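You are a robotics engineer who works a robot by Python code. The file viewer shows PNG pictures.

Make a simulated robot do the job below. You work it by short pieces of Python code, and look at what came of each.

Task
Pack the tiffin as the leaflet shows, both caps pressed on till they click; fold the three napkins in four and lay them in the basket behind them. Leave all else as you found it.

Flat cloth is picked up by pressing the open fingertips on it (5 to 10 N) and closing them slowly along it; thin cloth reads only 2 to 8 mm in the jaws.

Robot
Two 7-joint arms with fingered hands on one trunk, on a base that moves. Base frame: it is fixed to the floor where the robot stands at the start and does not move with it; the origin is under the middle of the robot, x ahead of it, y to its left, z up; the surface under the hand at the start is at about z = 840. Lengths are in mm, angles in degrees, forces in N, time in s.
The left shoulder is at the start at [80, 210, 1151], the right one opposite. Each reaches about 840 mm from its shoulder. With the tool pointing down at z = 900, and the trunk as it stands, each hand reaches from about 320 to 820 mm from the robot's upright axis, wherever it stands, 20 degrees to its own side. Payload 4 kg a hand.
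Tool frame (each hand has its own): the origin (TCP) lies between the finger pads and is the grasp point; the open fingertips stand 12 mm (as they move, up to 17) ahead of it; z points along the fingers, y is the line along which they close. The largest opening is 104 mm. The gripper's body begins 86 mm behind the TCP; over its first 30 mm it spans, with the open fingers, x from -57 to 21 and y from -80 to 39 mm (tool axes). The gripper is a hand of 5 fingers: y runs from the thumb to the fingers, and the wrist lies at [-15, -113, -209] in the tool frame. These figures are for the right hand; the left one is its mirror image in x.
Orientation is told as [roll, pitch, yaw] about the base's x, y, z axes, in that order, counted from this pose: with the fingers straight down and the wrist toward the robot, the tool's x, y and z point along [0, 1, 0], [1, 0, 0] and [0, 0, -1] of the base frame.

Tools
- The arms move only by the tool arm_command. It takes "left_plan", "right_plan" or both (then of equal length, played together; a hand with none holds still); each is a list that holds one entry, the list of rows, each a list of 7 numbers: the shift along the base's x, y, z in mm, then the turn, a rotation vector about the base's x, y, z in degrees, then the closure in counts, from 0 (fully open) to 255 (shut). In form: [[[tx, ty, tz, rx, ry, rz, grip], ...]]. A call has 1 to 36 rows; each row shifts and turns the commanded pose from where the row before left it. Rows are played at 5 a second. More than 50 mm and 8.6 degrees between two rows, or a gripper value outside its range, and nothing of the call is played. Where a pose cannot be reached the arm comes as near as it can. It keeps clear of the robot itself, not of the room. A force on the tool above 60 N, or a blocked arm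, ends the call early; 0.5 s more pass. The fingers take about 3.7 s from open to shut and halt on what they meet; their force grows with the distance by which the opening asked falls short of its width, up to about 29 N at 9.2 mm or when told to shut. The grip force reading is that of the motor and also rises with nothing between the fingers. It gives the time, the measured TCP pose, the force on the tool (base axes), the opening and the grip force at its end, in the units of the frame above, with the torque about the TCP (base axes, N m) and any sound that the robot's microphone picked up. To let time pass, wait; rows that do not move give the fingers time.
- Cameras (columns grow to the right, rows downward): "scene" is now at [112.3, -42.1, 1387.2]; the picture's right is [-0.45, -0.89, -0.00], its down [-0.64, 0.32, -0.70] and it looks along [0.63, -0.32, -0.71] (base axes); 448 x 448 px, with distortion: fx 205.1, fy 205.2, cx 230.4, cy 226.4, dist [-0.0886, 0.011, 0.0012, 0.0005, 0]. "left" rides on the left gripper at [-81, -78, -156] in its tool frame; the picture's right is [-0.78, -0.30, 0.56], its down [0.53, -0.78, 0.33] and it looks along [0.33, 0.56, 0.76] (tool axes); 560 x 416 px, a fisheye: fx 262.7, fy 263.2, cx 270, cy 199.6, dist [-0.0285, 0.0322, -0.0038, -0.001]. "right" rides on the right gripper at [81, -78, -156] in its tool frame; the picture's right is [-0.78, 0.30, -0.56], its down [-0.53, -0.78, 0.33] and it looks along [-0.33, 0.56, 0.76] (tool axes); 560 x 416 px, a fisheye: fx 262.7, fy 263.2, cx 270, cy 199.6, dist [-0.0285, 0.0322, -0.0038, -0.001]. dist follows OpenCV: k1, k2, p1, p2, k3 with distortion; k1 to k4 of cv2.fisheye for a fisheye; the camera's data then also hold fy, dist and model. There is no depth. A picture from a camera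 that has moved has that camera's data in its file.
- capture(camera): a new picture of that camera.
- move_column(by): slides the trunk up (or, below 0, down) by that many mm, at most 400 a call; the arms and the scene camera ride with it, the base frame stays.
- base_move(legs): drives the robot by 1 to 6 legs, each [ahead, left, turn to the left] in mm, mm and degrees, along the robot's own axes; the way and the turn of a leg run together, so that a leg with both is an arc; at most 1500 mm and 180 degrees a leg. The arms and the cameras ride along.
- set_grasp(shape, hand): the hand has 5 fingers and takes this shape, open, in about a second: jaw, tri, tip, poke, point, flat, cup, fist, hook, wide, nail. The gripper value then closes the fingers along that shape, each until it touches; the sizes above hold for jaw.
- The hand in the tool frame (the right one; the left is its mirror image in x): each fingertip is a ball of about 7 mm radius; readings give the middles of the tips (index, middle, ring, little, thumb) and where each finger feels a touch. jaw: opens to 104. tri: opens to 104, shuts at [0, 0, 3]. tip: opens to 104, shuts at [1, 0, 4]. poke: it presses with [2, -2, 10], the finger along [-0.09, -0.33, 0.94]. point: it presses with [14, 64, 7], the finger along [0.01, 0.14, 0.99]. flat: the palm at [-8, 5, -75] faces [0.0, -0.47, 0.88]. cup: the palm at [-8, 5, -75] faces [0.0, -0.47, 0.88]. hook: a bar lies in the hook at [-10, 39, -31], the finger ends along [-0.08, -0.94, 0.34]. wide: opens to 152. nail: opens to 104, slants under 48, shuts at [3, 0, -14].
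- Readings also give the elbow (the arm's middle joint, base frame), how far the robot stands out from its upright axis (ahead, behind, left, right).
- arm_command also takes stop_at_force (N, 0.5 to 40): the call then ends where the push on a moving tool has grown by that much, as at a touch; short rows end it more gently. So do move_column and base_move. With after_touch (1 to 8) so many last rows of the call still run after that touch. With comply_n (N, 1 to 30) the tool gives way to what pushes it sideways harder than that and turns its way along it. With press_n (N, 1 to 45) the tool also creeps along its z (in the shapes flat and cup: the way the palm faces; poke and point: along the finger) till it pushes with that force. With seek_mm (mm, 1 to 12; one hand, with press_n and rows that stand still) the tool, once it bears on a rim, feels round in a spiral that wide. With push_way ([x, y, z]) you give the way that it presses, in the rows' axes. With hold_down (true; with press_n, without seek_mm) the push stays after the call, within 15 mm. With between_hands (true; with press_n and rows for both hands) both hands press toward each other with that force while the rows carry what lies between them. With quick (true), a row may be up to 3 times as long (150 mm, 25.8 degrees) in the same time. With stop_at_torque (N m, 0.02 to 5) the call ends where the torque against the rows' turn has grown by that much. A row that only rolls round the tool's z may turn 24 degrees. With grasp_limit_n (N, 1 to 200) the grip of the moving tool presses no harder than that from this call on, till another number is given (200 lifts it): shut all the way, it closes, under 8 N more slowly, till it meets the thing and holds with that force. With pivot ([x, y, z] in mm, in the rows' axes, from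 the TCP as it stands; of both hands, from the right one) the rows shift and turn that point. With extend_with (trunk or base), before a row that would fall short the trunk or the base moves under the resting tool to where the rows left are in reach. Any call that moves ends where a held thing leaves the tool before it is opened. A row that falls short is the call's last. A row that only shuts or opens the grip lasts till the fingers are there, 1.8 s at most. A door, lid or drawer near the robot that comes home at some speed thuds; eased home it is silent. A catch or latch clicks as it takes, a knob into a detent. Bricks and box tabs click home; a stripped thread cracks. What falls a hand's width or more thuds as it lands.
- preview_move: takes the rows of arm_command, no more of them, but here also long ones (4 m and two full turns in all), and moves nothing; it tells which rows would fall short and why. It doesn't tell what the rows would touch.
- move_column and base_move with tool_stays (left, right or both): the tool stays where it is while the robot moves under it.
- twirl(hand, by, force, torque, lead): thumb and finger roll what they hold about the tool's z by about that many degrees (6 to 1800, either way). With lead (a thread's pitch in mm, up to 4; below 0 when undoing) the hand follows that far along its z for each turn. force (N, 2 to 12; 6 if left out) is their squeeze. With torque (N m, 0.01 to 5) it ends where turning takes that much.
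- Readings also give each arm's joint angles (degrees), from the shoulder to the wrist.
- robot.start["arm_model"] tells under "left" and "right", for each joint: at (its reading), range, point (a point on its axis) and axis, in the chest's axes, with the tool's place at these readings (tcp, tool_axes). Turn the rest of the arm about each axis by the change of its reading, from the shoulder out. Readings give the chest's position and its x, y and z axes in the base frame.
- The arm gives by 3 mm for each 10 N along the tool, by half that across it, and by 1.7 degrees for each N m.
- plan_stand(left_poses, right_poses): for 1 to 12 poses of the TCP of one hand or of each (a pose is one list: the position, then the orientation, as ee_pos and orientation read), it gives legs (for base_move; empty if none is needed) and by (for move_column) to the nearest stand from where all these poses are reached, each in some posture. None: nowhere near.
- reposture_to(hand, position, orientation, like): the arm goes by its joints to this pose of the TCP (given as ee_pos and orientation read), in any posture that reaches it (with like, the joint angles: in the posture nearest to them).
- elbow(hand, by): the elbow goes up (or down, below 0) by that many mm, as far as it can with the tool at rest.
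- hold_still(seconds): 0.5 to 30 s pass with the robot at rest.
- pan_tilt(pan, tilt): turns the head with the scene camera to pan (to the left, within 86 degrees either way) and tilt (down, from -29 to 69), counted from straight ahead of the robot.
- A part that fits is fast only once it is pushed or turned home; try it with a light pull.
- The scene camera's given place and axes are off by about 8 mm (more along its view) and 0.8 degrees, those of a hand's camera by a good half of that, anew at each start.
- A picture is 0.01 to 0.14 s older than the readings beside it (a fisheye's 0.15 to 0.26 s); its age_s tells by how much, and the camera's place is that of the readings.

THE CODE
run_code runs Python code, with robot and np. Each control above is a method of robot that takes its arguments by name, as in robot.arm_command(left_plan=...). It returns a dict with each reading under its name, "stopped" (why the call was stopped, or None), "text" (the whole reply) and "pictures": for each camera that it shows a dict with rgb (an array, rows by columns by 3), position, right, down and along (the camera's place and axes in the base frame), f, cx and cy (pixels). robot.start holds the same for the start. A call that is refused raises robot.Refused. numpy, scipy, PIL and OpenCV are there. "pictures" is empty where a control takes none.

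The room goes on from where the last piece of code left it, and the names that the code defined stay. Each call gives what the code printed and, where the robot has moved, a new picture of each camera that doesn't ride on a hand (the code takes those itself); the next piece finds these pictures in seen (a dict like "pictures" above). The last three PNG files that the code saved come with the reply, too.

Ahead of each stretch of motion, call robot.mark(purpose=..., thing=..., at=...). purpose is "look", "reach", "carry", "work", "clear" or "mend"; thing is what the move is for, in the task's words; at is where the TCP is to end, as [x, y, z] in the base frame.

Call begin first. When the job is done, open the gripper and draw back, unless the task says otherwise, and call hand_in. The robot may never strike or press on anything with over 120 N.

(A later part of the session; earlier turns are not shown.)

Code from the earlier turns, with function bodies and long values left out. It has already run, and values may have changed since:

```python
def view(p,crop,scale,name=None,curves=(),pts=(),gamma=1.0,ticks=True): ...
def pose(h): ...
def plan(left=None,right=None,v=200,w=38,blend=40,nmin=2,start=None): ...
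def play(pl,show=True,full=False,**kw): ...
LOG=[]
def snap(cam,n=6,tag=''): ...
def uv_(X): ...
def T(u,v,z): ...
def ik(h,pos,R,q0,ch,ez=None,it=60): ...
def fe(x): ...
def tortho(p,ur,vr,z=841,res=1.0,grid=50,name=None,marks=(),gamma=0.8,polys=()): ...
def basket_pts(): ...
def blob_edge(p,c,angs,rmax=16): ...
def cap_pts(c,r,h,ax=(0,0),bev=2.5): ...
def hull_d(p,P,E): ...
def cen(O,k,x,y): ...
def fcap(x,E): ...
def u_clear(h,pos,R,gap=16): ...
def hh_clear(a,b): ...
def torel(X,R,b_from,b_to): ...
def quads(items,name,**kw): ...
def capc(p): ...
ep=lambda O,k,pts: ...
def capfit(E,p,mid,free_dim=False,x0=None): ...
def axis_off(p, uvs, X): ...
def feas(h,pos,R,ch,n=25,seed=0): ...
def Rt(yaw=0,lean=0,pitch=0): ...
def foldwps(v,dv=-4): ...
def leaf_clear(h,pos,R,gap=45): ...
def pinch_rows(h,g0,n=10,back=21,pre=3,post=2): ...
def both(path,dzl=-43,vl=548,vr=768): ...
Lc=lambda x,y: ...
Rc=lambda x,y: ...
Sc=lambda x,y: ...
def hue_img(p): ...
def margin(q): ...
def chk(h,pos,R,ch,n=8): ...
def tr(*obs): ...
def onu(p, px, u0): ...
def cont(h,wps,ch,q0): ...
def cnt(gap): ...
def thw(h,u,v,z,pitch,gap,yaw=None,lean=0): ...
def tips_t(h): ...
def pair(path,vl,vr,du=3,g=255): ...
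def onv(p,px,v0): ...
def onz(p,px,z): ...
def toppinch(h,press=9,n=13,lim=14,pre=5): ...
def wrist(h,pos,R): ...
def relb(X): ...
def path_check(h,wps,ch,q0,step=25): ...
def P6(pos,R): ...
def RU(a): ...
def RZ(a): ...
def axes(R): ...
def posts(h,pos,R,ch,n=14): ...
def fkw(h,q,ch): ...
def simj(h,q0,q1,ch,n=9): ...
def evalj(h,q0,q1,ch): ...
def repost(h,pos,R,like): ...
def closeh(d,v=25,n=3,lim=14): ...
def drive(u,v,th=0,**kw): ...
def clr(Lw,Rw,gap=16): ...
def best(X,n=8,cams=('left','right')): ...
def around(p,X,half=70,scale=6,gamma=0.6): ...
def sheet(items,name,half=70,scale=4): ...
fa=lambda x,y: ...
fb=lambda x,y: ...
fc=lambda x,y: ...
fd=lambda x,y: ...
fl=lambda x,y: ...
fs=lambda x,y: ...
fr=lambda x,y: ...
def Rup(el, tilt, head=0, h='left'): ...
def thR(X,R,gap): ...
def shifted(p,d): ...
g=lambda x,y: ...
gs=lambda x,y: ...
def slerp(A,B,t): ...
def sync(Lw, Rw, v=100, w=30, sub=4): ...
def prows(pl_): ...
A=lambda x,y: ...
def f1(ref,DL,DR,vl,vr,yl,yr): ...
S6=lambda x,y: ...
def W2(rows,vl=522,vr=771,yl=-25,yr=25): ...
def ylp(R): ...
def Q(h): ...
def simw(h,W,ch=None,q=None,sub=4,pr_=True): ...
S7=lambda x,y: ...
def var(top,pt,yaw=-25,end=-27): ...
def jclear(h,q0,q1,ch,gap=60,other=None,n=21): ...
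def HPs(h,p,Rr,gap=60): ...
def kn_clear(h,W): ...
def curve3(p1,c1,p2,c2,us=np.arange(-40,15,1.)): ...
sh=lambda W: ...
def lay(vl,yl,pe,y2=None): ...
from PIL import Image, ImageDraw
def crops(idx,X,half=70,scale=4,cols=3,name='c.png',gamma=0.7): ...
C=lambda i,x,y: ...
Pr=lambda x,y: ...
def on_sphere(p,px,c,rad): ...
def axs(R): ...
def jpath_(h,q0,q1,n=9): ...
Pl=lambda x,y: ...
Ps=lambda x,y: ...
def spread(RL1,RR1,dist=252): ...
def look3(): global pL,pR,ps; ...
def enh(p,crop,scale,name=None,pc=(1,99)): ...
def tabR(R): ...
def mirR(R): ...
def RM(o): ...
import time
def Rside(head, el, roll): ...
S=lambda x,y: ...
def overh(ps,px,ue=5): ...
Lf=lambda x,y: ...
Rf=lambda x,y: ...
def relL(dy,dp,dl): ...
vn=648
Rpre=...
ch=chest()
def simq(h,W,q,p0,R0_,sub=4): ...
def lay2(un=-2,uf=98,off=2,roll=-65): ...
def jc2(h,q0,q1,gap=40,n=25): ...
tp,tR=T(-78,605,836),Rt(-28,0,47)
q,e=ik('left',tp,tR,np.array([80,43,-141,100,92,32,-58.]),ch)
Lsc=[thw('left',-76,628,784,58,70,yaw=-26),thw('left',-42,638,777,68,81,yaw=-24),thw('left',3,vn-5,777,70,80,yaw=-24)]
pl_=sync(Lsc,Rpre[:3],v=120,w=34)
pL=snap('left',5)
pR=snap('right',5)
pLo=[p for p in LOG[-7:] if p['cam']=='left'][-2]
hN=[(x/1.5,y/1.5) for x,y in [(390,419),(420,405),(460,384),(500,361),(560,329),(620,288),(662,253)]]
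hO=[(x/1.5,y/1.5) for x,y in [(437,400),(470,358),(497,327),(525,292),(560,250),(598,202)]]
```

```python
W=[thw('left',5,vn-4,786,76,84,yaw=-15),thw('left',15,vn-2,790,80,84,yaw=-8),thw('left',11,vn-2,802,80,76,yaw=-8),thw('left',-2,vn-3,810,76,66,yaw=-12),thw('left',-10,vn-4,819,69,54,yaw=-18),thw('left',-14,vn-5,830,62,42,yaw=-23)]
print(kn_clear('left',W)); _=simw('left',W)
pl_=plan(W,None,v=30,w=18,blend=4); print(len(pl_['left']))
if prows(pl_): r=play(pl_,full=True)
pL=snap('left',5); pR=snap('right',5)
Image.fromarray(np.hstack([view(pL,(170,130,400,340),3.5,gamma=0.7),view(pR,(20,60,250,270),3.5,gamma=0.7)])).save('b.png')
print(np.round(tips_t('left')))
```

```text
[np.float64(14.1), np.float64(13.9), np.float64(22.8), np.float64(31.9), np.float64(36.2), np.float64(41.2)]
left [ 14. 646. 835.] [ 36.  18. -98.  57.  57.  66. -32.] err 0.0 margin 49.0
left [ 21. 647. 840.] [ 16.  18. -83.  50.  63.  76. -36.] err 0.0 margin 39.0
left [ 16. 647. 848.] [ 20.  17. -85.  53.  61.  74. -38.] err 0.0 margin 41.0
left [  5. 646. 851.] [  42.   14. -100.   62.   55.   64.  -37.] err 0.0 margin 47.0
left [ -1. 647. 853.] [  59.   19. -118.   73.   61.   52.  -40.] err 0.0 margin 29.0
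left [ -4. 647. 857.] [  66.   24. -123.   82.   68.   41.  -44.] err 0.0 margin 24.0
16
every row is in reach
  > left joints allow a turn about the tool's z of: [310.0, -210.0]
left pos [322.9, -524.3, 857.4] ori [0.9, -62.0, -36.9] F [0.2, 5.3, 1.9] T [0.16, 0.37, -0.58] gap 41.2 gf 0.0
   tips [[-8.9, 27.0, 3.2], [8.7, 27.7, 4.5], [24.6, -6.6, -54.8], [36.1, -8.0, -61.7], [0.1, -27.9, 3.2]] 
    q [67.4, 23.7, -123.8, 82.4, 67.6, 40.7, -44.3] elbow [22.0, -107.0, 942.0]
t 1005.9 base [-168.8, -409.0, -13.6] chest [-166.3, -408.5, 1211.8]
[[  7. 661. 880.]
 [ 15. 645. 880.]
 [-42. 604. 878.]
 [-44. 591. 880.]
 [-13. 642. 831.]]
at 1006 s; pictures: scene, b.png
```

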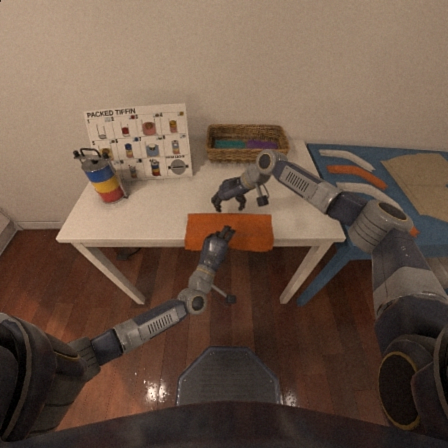

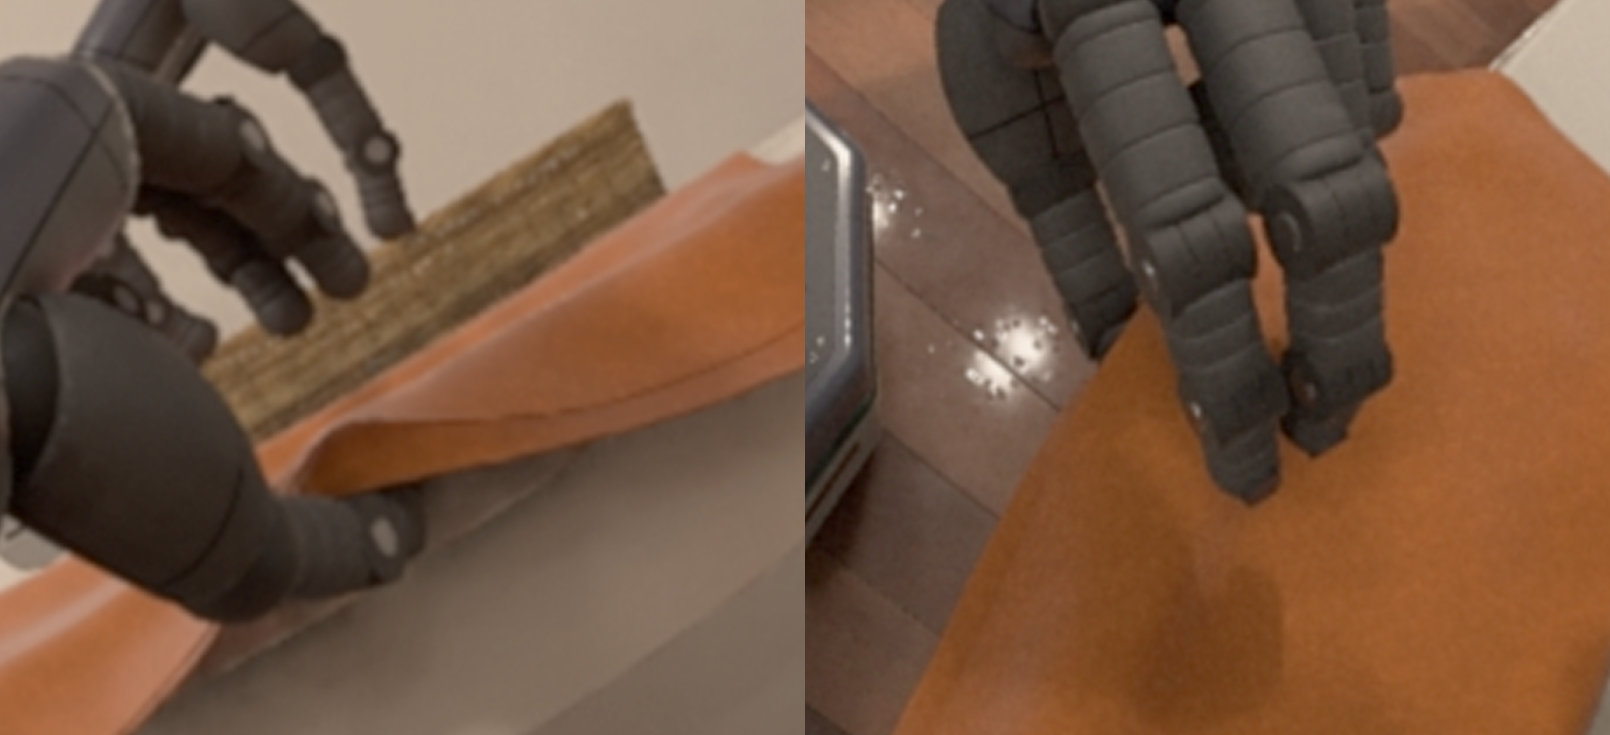

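```python
pL=snap('left',12); pR=snap('right',8); ps=snap('scene',8)
view(pL,(220,225,370,315),9,'a.png',gamma=0.6)
Lf2=lambda x,y:(170+x/3.5,130+y/3.5); Rf2=lambda x,y:(20+(x-805)/3.5,60+y/3.5)
cR=[Rf2(*q) for q in [(1145,290),(1100,360),(1050,430),(1000,520),(950,620),(900,730)]]
for name,c in [('upper',[(300,490),(315,450),(350,422),(430,420),(510,420),(600,402),(700,365),(800,322)]),('lower',[(310,495),(350,494),(420,480),(560,445),(700,405),(800,375)])]:
    print(name); 
    for x in curve3(pL,[Lf2(*q) for q in c],pR,cR): print('  ',x)
print(np.round(uv_(pL['position'])),np.round(uv_(pR['position'])))
view(ps,(180,205,280,260),10,'c.png',gamma=0.7);
```

```text
upper
   (array([-30., 633., 845.]), np.float64(0.5))
   (array([-29., 638., 850.]), np.float64(0.8))
   (array([-28., 647., 851.]), np.float64(0.5))
   (array([-28., 659., 844.]), np.float64(0.9))
   (array([-28., 672., 836.]), np.float64(0.4))
   (array([-27., 689., 829.]), np.float64(0.4))
   (array([-26., 710., 823.]), np.float64(0.2))
   (array([-24., 734., 818.]), np.float64(0.5))
lower
   (array([-30., 634., 843.]), np.float64(0.0))
   (array([-30., 640., 840.]), np.float64(0.4))
   (array([-29., 652., 835.]), np.float64(0.9))
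   (array([-28., 678., 826.]), np.float64(0.6))
   (array([-26., 706., 817.]), np.float64(0.0))
   (array([-25., 728., 809.]), np.float64(0.0))
[-199.  656.  856.] [  -8.  723. 1038.]
at 1006 s; pictures: a.png, c.png
```

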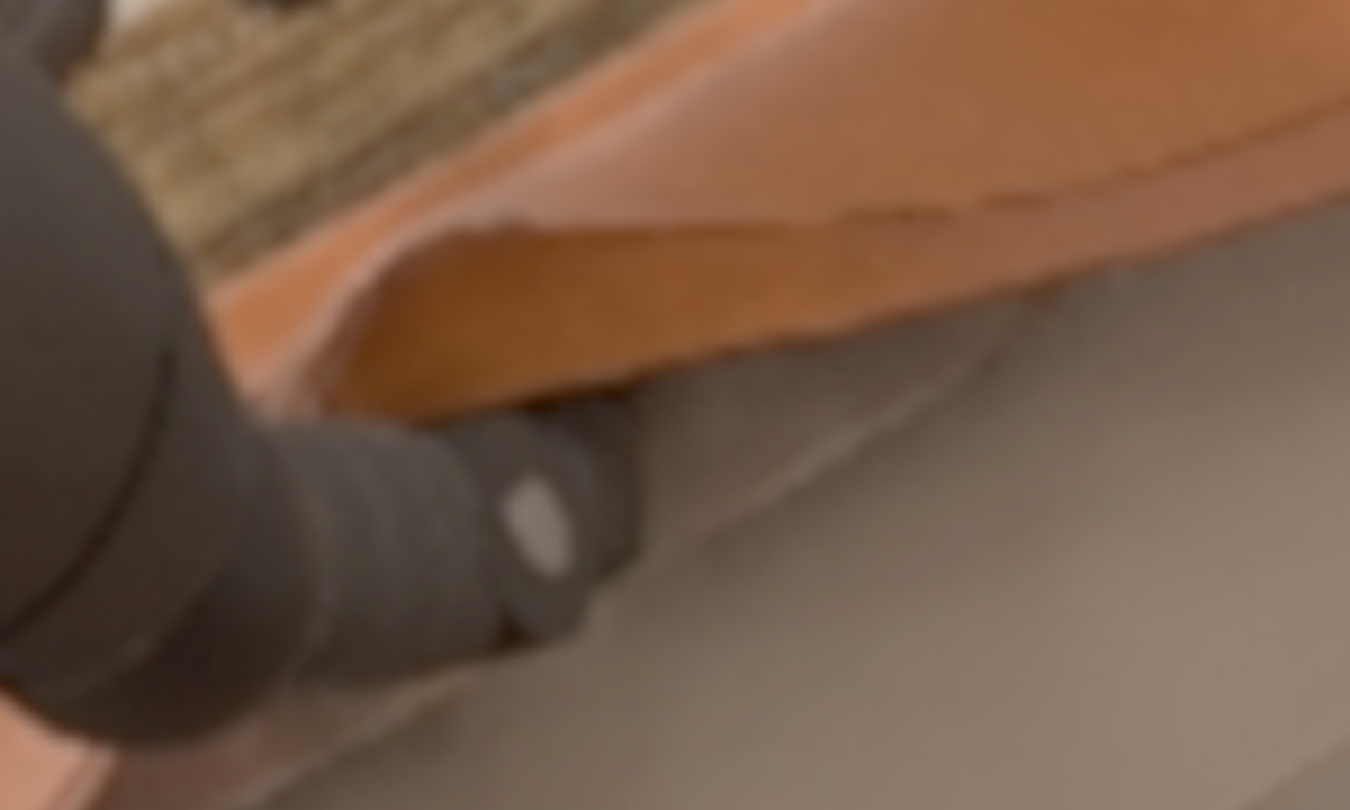

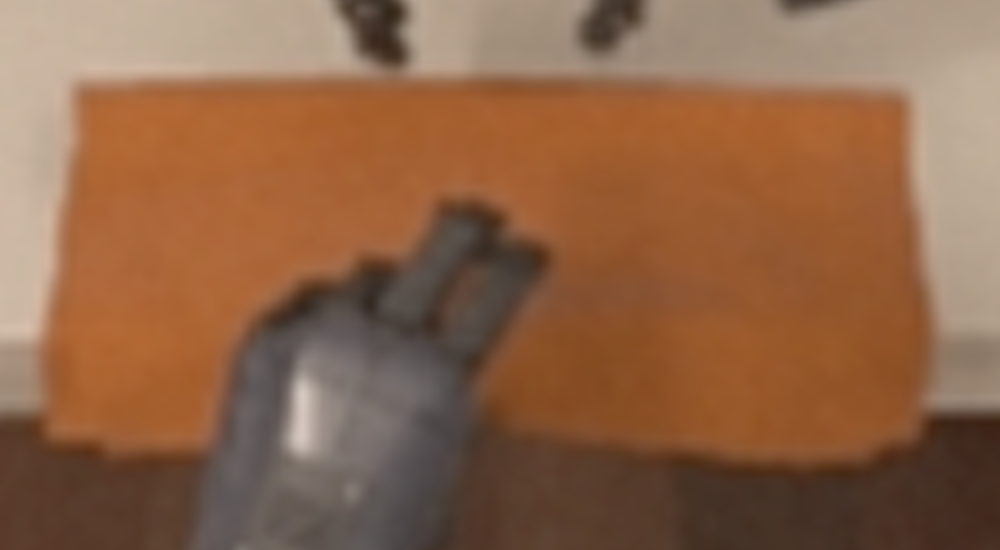

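```python
pl_=plan([(T(-5,646,851),Rt(-25,0,58),255)],[(T(97,vn,857),Rt(90,-3,0.5),cnt(58))],v=30,nmin=4)
pl_['left']+=[[0,0,0,0,0,0,255]]*2; pl_['right']+=[[0,0,0,0,0,0,cnt(58)]]*2
robot.mark(purpose='reach',thing='orange napkin: pinch its middle at hem and fold',at=[float(x) for x in T(97,vn,850)])
r=play(pl_,full=True,grasp_limit_n=14)
pR=snap('right',4); print('fold',onz(pR,(300,300),850))
view(pR,(100,100,420,400),3,'a.png',gamma=0.7,pts=[T(115,600,852),T(115,700,852)])
```

```text
> left joints allow a turn about the tool's z of: [140.0, -200.0]
  > right joints allow a turn about the tool's z of: [40.0, -20.0]
left pos [321.7, -524.6, 851.5] ori [-0.2, -58.2, -38.5] F [-0.3, 4.9, 2.8] T [0.36, 0.52, -0.47] gap 0.0 gf 14.2
    left_mean force [-0.17, 5.18, 2.67]
   tips [[-9.2, 1.8, 3.6], [5.7, 3.8, 4.9], [24.9, -6.1, -64.0], [36.9, -6.0, -70.1], [0.3, -9.7, 4.2]] 
    q [68.6, 25.3, -123.9, 84.5, 70.6, 35.0, -45.4] elbow [24.0, -100.0, 946.0]
right pos [421.1, -548.1, 856.9] ori [-3.1, -0.2, 76.5] F [-1.5, 1.4, 2.6] T [-0.49, -0.02, 0.12] gap 57.7 gf 0.1
    right_mean force [-1.49, 1.43, 2.59]
   tips [[9.2, 36.2, 3.8], [-8.8, 36.7, 3.9], [-25.0, -7.4, -56.1], [-35.4, -8.7, -61.4], [0.1, -37.0, 4.2]] 
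    q [8.4, 71.1, -80.7, 37.0, 106.2, -62.8, -74.0] elbow [113.0, -755.0, 1112.0]
t 1009.8 base [-168.8, -409.0, -13.6] chest [-166.2, -408.4, 1212.0]
fold [145.6 669.8 850. ]
at 1010 s; pictures: scene, a.png
```

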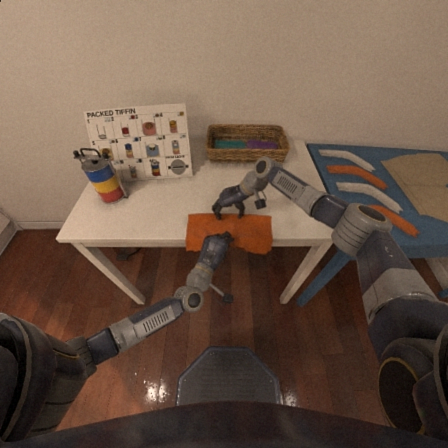

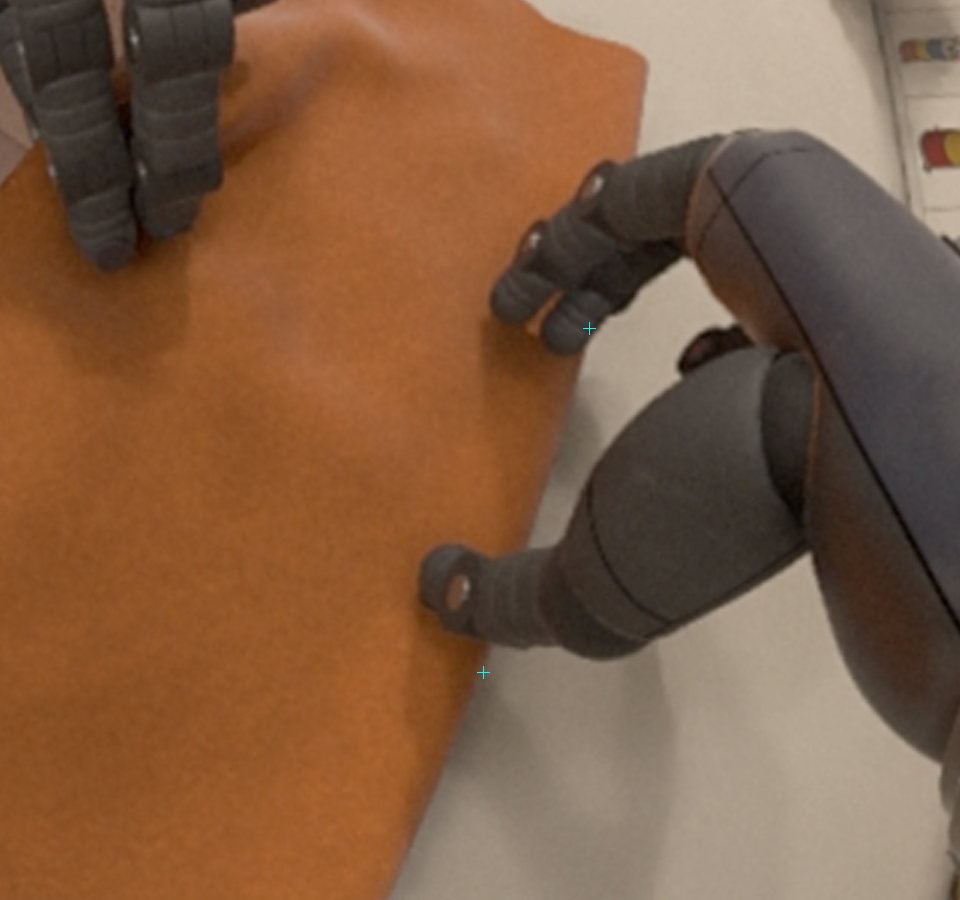

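```python
r=toppinch('right',press=7,n=11,pre=4)
pL=snap('left',5); pR=snap('right',5); ps=snap('scene',6)
Image.fromarray(np.hstack([view(pL,(170,110,400,340),3.5,gamma=0.7),view(pR,(140,120,370,350),3.5,gamma=0.7)])).save('b.png')
tortho(ps,(-70,200),(440,860),z=845,res=0.5,name='c.png');
print(np.round(tips_t('right')))
```

```text
> right joints allow a turn about the tool's z of: [40.0, -20.0]
right pos [421.9, -547.1, 852.2] ori [-3.1, -0.6, 76.5] F [1.6, 2.1, 8.4] T [-0.1, 0.31, 0.37] gap 7.6 gf 14.5
    right_mean force [0.24, 1.44, 5.75]
   tips [[8.8, 10.0, 2.2], [-9.2, 9.1, 2.5], [-24.9, -4.9, -65.0], [-37.3, -6.2, -70.4], [2.3, -2.2, 0.2]] 
    q [7.7, 70.5, -80.0, 35.6, 106.3, -62.7, -75.3] elbow [114.0, -752.0, 1109.0]
t 1015.1 base [-168.8, -409.0, -13.6] chest [-167.2, -407.9, 1212.1]
[[ 89. 636. 850.]
 [107. 637. 850.]
 [119. 652. 918.]
 [131. 653. 924.]
 [ 95. 648. 852.]]
at 1015 s; pictures: scene, b.png, c.png
```

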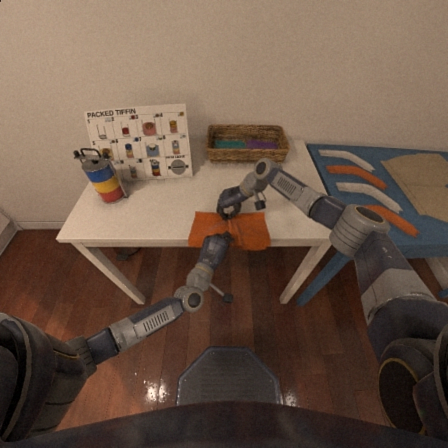

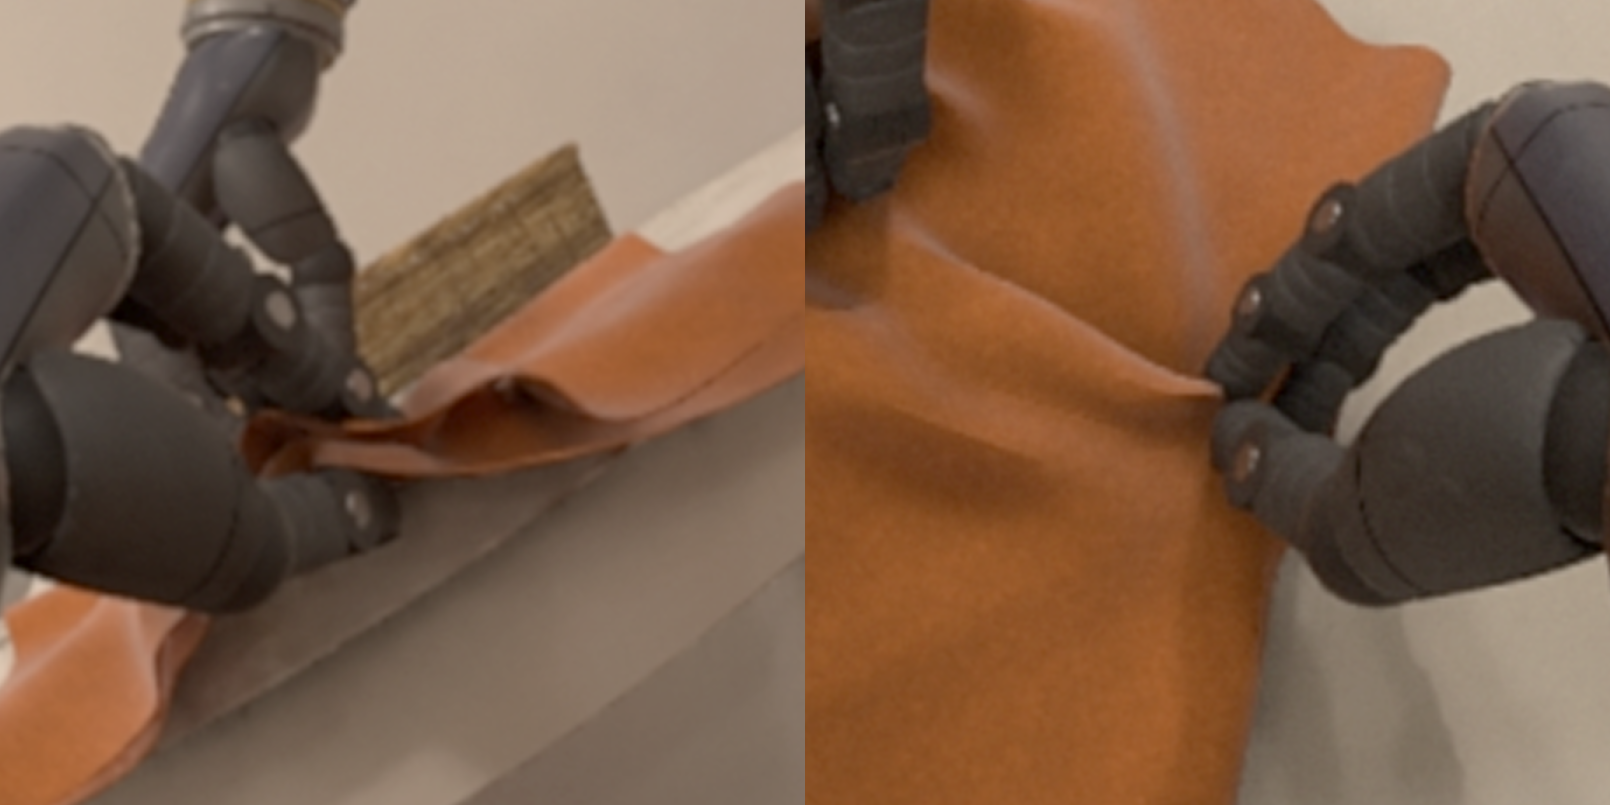

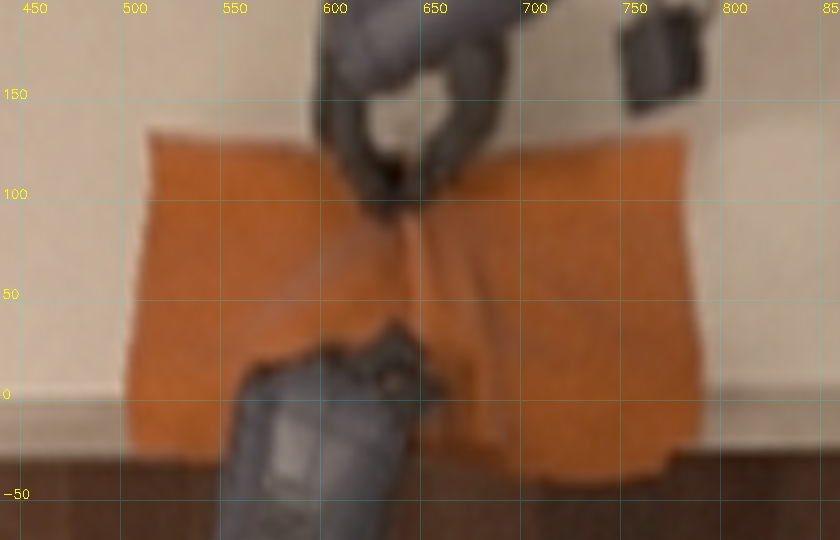

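```python
Lw=[(T(-4,650,895),Rt(-22,0,57),255),(T(-2,662,960),Rt(-18,0,54),255),(T(-2,676,1010),Rt(-17,0,52),255)]
Rw=[(T(97,650,894),Rt(90,-9,0.5),255),(T(97,662,958),Rt(90,-16,0.5),255),(T(97,675,1008),Rt(90,-17,0.5),255)]
_=simw('left',Lw)
pl_=sync(Lw,Rw,v=80,w=30)
if prows(pl_):
    robot.mark(purpose='work',thing='orange napkin: second fold',at=[float(x) for x in Rw[-1][0]])
    r=play(pl_,full=True)
time.sleep(0.5)
ps=snap('scene',8); pL=snap('left',5); pR=snap('right',5)
view(ps,(170,140,310,270),7,'a.png',gamma=0.8)
Image.fromarray(np.hstack([view(pL,(0,0,560,416),1.5,gamma=0.7),view(pR,(0,0,560,416),1.5,gamma=0.7)])).save('b.png')
```

```text
left [ -4. 650. 895.] [  78.   19. -124.   94.   82.   27.  -66.] err 0.0 margin 23.0
left [ -2. 662. 960.] [  82.    8. -122.  105.  118.   25. -113.] err 0.0 margin 25.0
left [  -2.  676. 1010.] [  81.   -6. -114.  111.  142.   28. -150.] err 0.0 margin 22.0
every row is in reach
  > left joints allow a turn about the tool's z of: [0.0, -170.0]
  > right joints allow a turn about the tool's z of: [220.0, -70.0]
left pos [318.1, -553.2, 1009.2] ori [0.0, -51.9, -30.3] F [-0.9, 4.3, 2.6] T [0.13, 0.49, -0.39] gap 0.0 gf 13.7
   tips [[-9.0, 1.9, 3.8], [5.7, 3.8, 4.9], [25.0, -3.8, -65.7], [36.9, -6.0, -70.1], [0.3, -9.7, 4.2]] 
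    q [77.5, -4.6, -111.7, 111.7, 141.1, 28.8, -148.9] elbow [-66.0, -229.0, 913.0]
right pos [414.5, -575.7, 1003.5] ori [-16.7, -0.2, 76.6] F [0.7, 1.8, 0.3] T [-0.3, 0.16, 0.17] gap 2.4 gf 14.5
   tips [[8.4, 7.8, 3.0], [-8.5, 8.7, 3.4], [-24.9, -4.9, -65.0], [-37.3, -6.2, -70.4], [1.5, -1.6, 0.5]] 
    q [23.6, 83.1, -79.8, 65.2, 100.3, -61.4, -59.8] elbow [84.0, -827.0, 1173.0]
t 1019.0 base [-168.8, -409.0, -13.6] chest [-166.6, -409.0, 1212.3]
at 1020 s; pictures: scene, a.png, b.png
```

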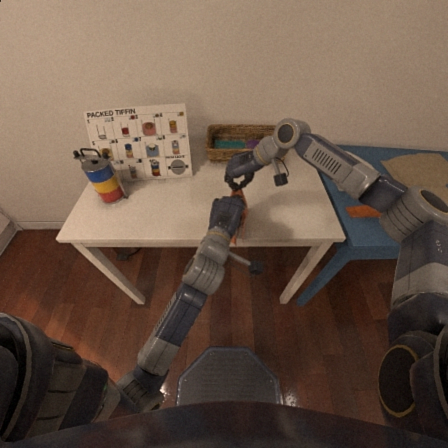

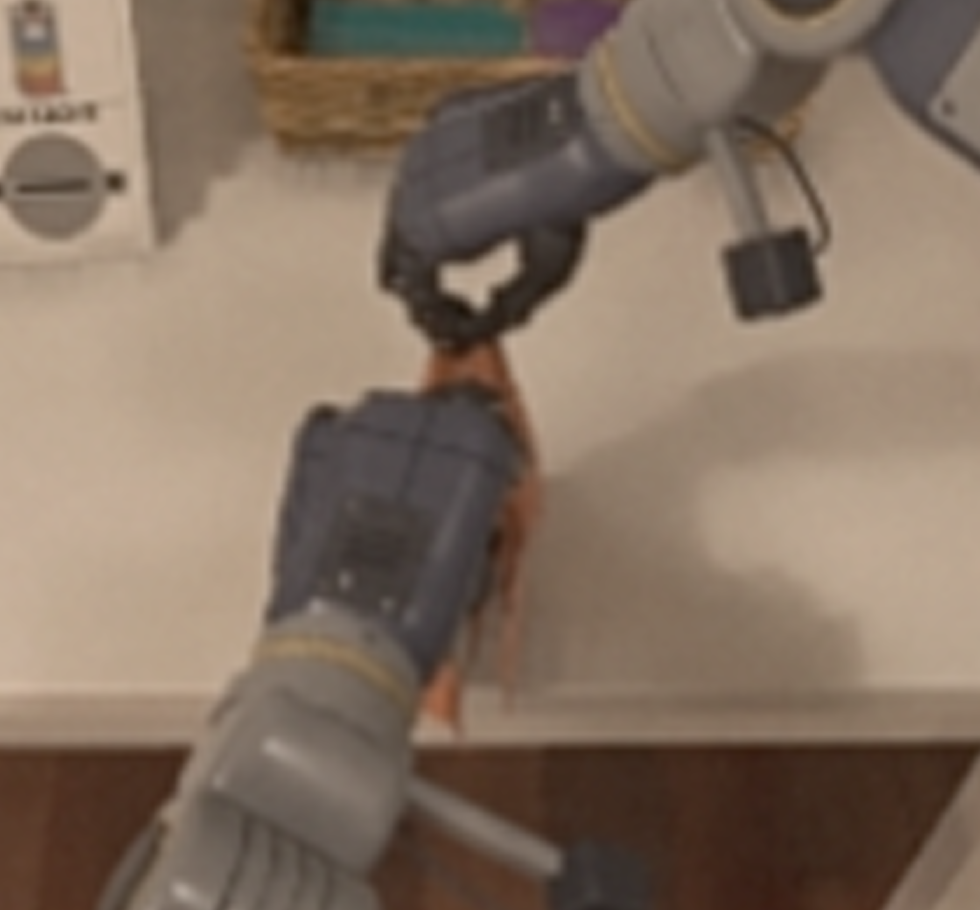

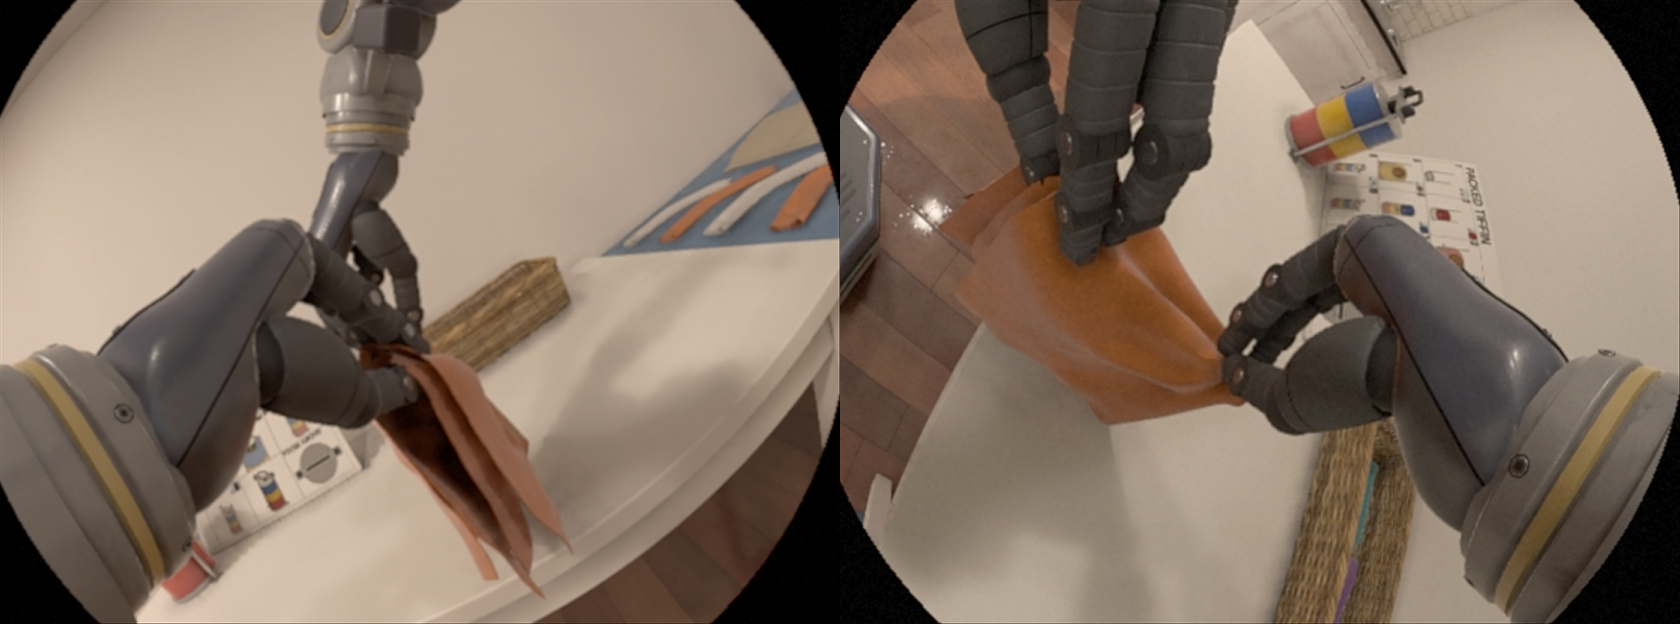

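```python
S7=lambda x,y:(170+x/7,140+y/7)
print('outer right near',tr((pL,Lf(573,553)),(pR,Rf(955,293)),(ps,S7(510,712))))
print('inner',tr((pL,Lf(543,597)),(pR,Rf(940,228)),(ps,S7(462,735))))
print('inner2',tr((pL,Lf(530,567)),(pR,Rf(972,258))))
print('outer left',tr((pL,Lf(490,579)),(ps,S7(432,728))))
print('far right',tr((pR,Rf(1108,424)),(ps,S7(545,490))),tr((pR,Rf(1108,424)),(pL,Lf(530,443))))
Image.fromarray(np.hstack([view(pL,(230,210,400,410),4.5,gamma=0.6),view(pR,(50,100,290,300),4.5,gamma=0.6)])).save('a.png')
```

```text
outer right near (array([-24.3, 693.1, 866. ]), [array([-2.2, -2.5]), array([-0.9,  1.6]), array([-0.4,  0.9])])
inner (array([-54.9, 671.2, 885.9]), [array([-4.7, -6. ]), array([1.6, 0.9]), array([0.4, 2.3])])
inner2 (array([-29. , 669.6, 875.8]), [array([-0.7,  0.2]), array([-0.4,  0.4])])
outer left (array([-55.2, 656.7, 907.2]), [array([-0.4,  1.4]), array([ 0.2, -0.3])])
far right (array([ 99.1, 712.8, 895.9]), [array([-3.5,  1.1]), array([-0.7, -0.8])]) (array([120.4, 706.1, 861.4]), [array([-1.2,  1.5]), array([-1.6,  0.5])])
at 1020 s; pictures: a.png
```

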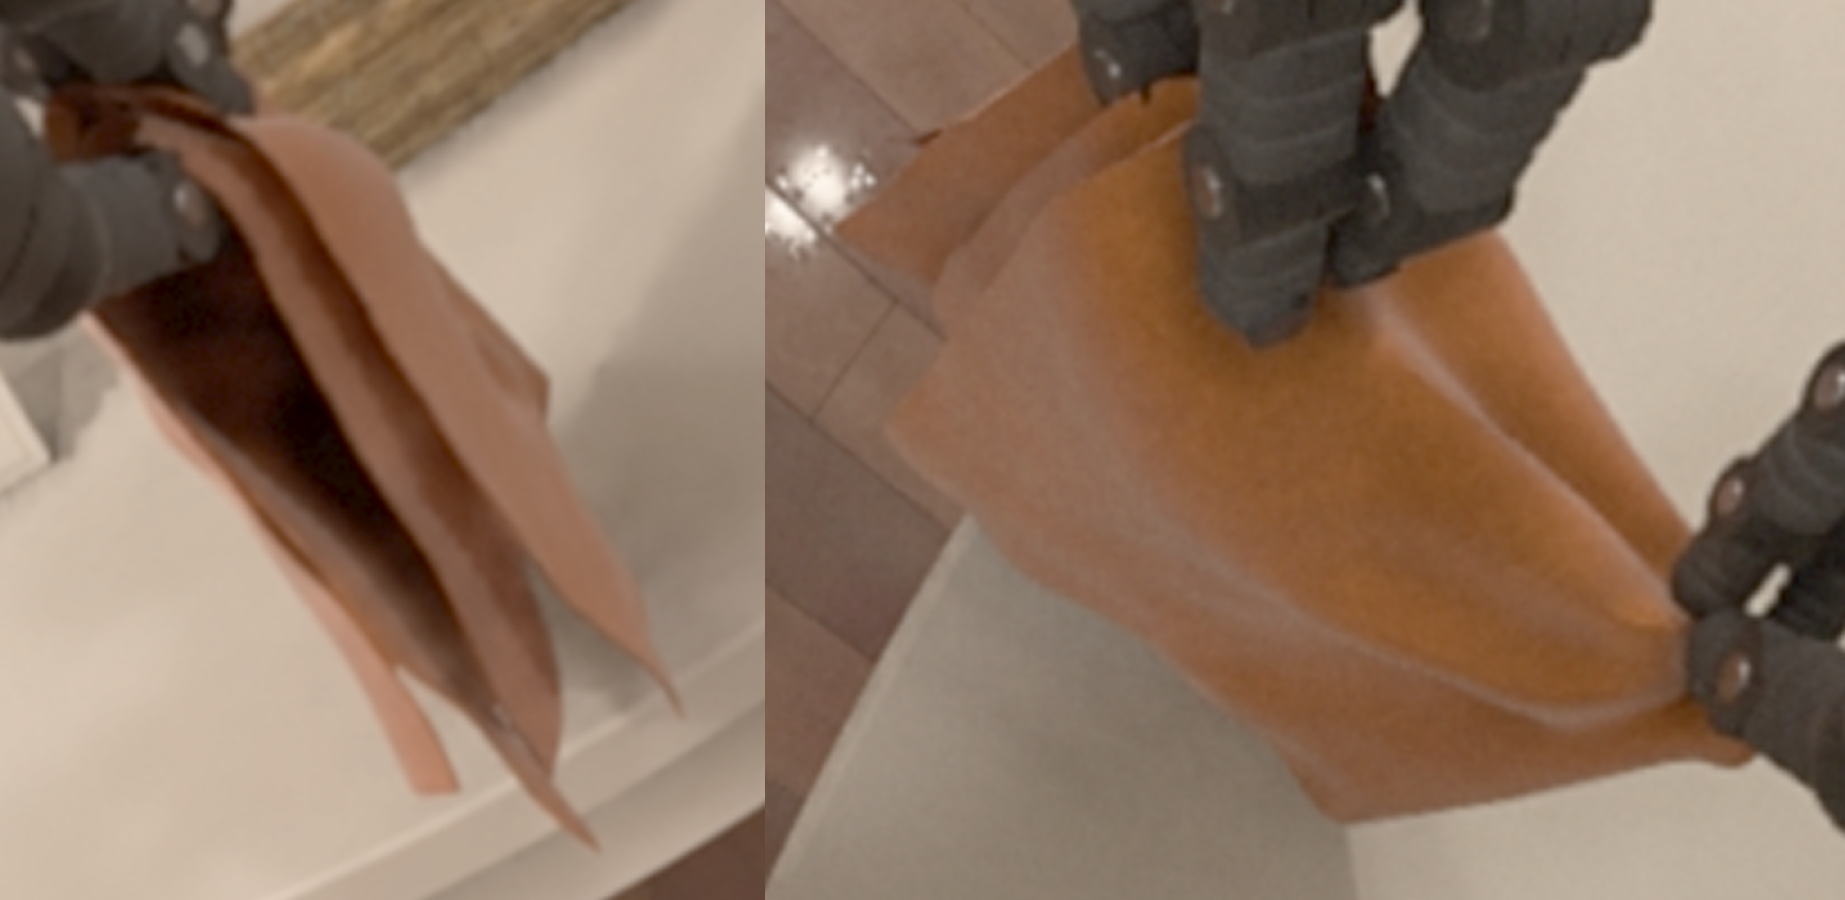

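```python
Lw=[];Rw=[]
for v,z,t in [(683,1001,0.02),(670,987,0.1),(632,970,0.28),(577,919,0.65),(528,868,1.0)]:
    Lw.append((T(-2,v+1,z),RU(-65*t)@Rt(-17,0,52+3*t),255))
    Rw.append((T(97,v,z-4+4*t),Rt(90,-17,0.5-20.5*t),255))
_=simw('left',Lw);_=simw('right',Rw); print(kn_clear('left',Lw),[hh_clear(a[:2],b[:2]) for a,b in zip(Lw,Rw)])
pl_=sync(Lw,Rw,v=75,w=30)
if prows(pl_): r=play(pl_,full=True)
ps=snap('scene',8); pL=snap('left',5); pR=snap('right',5)
tortho(ps,(-70,200),(440,780),z=848,res=0.4,name='a.png');
Image.fromarray(np.hstack([view(pL,(0,0,560,416),1.5,gamma=0.7),view(pR,(0,0,560,416),1.5,gamma=0.7)])).save('b.png')
```

```text
left [  -2.  684. 1001.] [  76.   -5. -111.  109.  136.   27. -143.] err 0.0 margin 28.0
left [ -2. 671. 987.] [  72.    5. -111.  108.  125.   28. -117.] err 0.0 margin 35.0
left [ -2. 633. 970.] [  84.   18. -124.  106.  104.   27.  -75.] err 0.0 margin 23.0
left [ -2. 578. 919.] [  83.   29. -131.   92.   73.   44.   -9.] err 0.0 margin 16.0
left [ -2. 529. 868.] [  77.   28. -131.   73.   67.   61.   29.] err 0.0 margin 16.0
right [ 97. 683. 997.] [ 25.  82. -80.  65. 100. -61. -61.] err 0.0 margin 42.0
right [ 97. 670. 983.] [ 22.  82. -82.  64.  98. -60. -60.] err 0.0 margin 42.0
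right [ 97. 632. 967.] [ 15.  83. -85.  60.  95. -58. -55.] err 0.0 margin 41.0
right [ 97. 577. 918.] [  0.  82. -90.  48.  91. -57. -52.] err 0.0 margin 42.0
right [ 97. 528. 868.] [-18.  79. -92.  27.  90. -57. -54.] err 0.0 margin 25.0
[np.float64(183.8), np.float64(166.4), np.float64(139.2), np.float64(66.1), np.float64(19.9)] [50, 50, 49, 49, 51]
every row is in reach
  > left joints allow a turn about the tool's z of: [360.0, -80.0]
  > right joints allow a turn about the tool's z of: [120.0, -10.0]
left pos [352.5, -410.3, 868.7] ori [-88.1, -29.7, 37.0] F [-1.6, 5.1, 3.4] T [0.48, 0.85, -0.46] gap 0.0 gf 14.0
   tips [[-9.0, 1.9, 3.8], [5.7, 3.8, 4.9], [25.0, -3.8, -65.7], [36.9, -6.0, -70.1], [0.3, -9.7, 4.2]] 
    q [77.3, 28.7, -131.4, 74.0, 67.7, 61.1, 28.6] elbow [13.0, -77.0, 955.0]
right pos [448.9, -433.1, 868.1] ori [-17.4, 19.7, 76.4] F [0.2, 0.8, 2.2] T [-0.39, 0.12, 0.21] gap 2.4 gf 13.7
   tips [[8.4, 7.8, 3.0], [-8.5, 8.7, 3.4], [-24.9, -4.9, -65.0], [-37.3, -6.2, -70.4], [1.5, -1.6, 0.5]] 
    q [-16.3, 78.4, -90.4, 29.8, 87.1, -56.7, -52.8] elbow [153.0, -637.0, 1152.0]
t 1024.6 base [-168.8, -409.0, -13.6] chest [-166.1, -407.5, 1212.1]
at 1025 s; pictures: scene, a.png, b.png
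```

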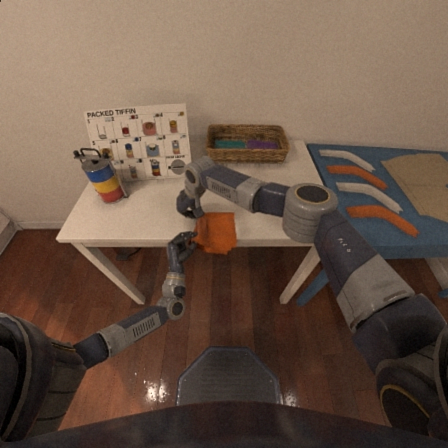

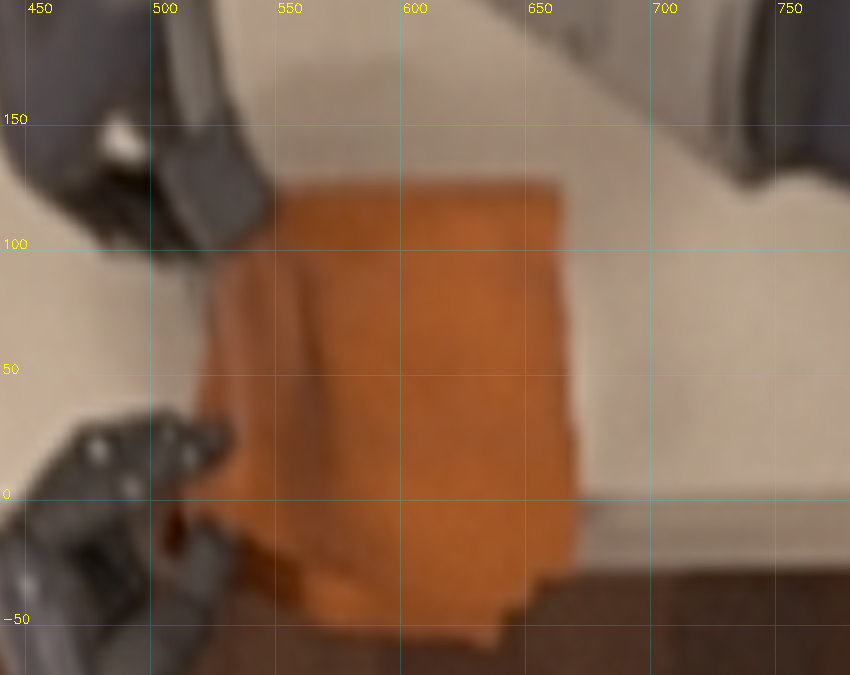

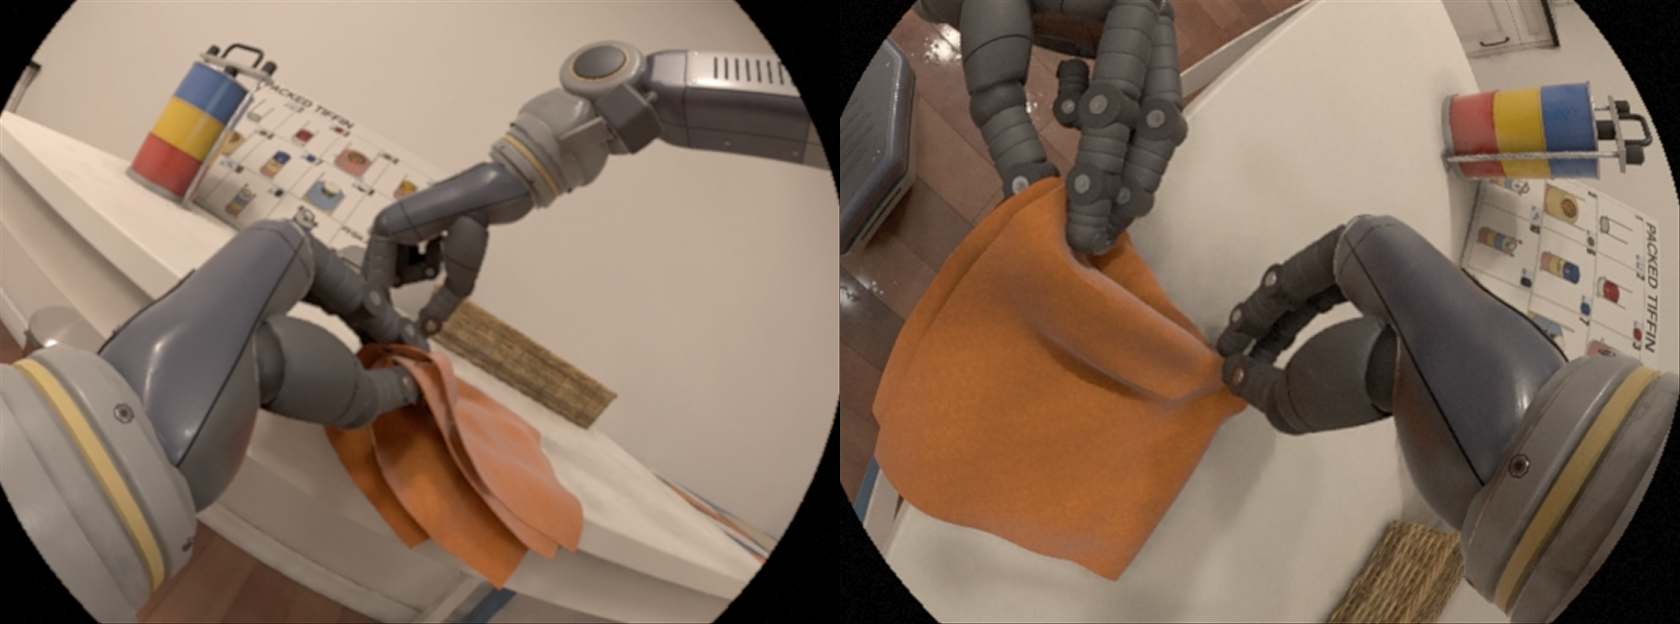

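```python
ps=snap('scene',14); pL=snap('left',8)
view(ps,(185,205,250,265),14,'a.png',gamma=0.7)
view(pL,(200,215,410,405),5.5,'b.png',gamma=0.6)
for n_,q in [('top',(578,548)),('2nd',(552,560)),('3rd',(502,588)),('bot',(413,548))]:
    print(n_,[onu(pL,Lf(*q),u).tolist() for u in(-5,-15,-25,-35)])
print('top',tr((pL,Lf(578,548)),(pR,Rf(876,455))),'2nd',tr((pL,Lf(552,560)),(pR,Rf(872,412))))
print('far',onz(pR,Rf(1115,580),850))
```

```text
top [[-5.0, 682.0, 823.0], [-15.0, 673.5, 827.4], [-25.0, 664.9, 831.7], [-35.0, 656.4, 836.1]]
2nd [[-5.0, 672.1, 808.8], [-15.0, 664.0, 813.9], [-25.0, 656.0, 819.1], [-35.0, 648.0, 824.2]]
3rd [[-5.0, 657.7, 776.6], [-15.0, 650.4, 783.4], [-25.0, 643.2, 790.2], [-35.0, 635.9, 797.1]]
bot [[-5.0, 592.2, 778.7], [-15.0, 588.4, 785.4], [-25.0, 584.6, 792.1], [-35.0, 580.8, 798.8]]
top (array([-18.1, 668.8, 828.3]), [array([-1.9, -0.3]), array([-1.8,  1.3])]) 2nd (array([-28.3, 652.9, 820.6]), [array([-0.5, -0.1]), array([-0.4,  0.3])])
far [121.5 668.  850. ]
at 1025 s; pictures: a.png, b.png
```

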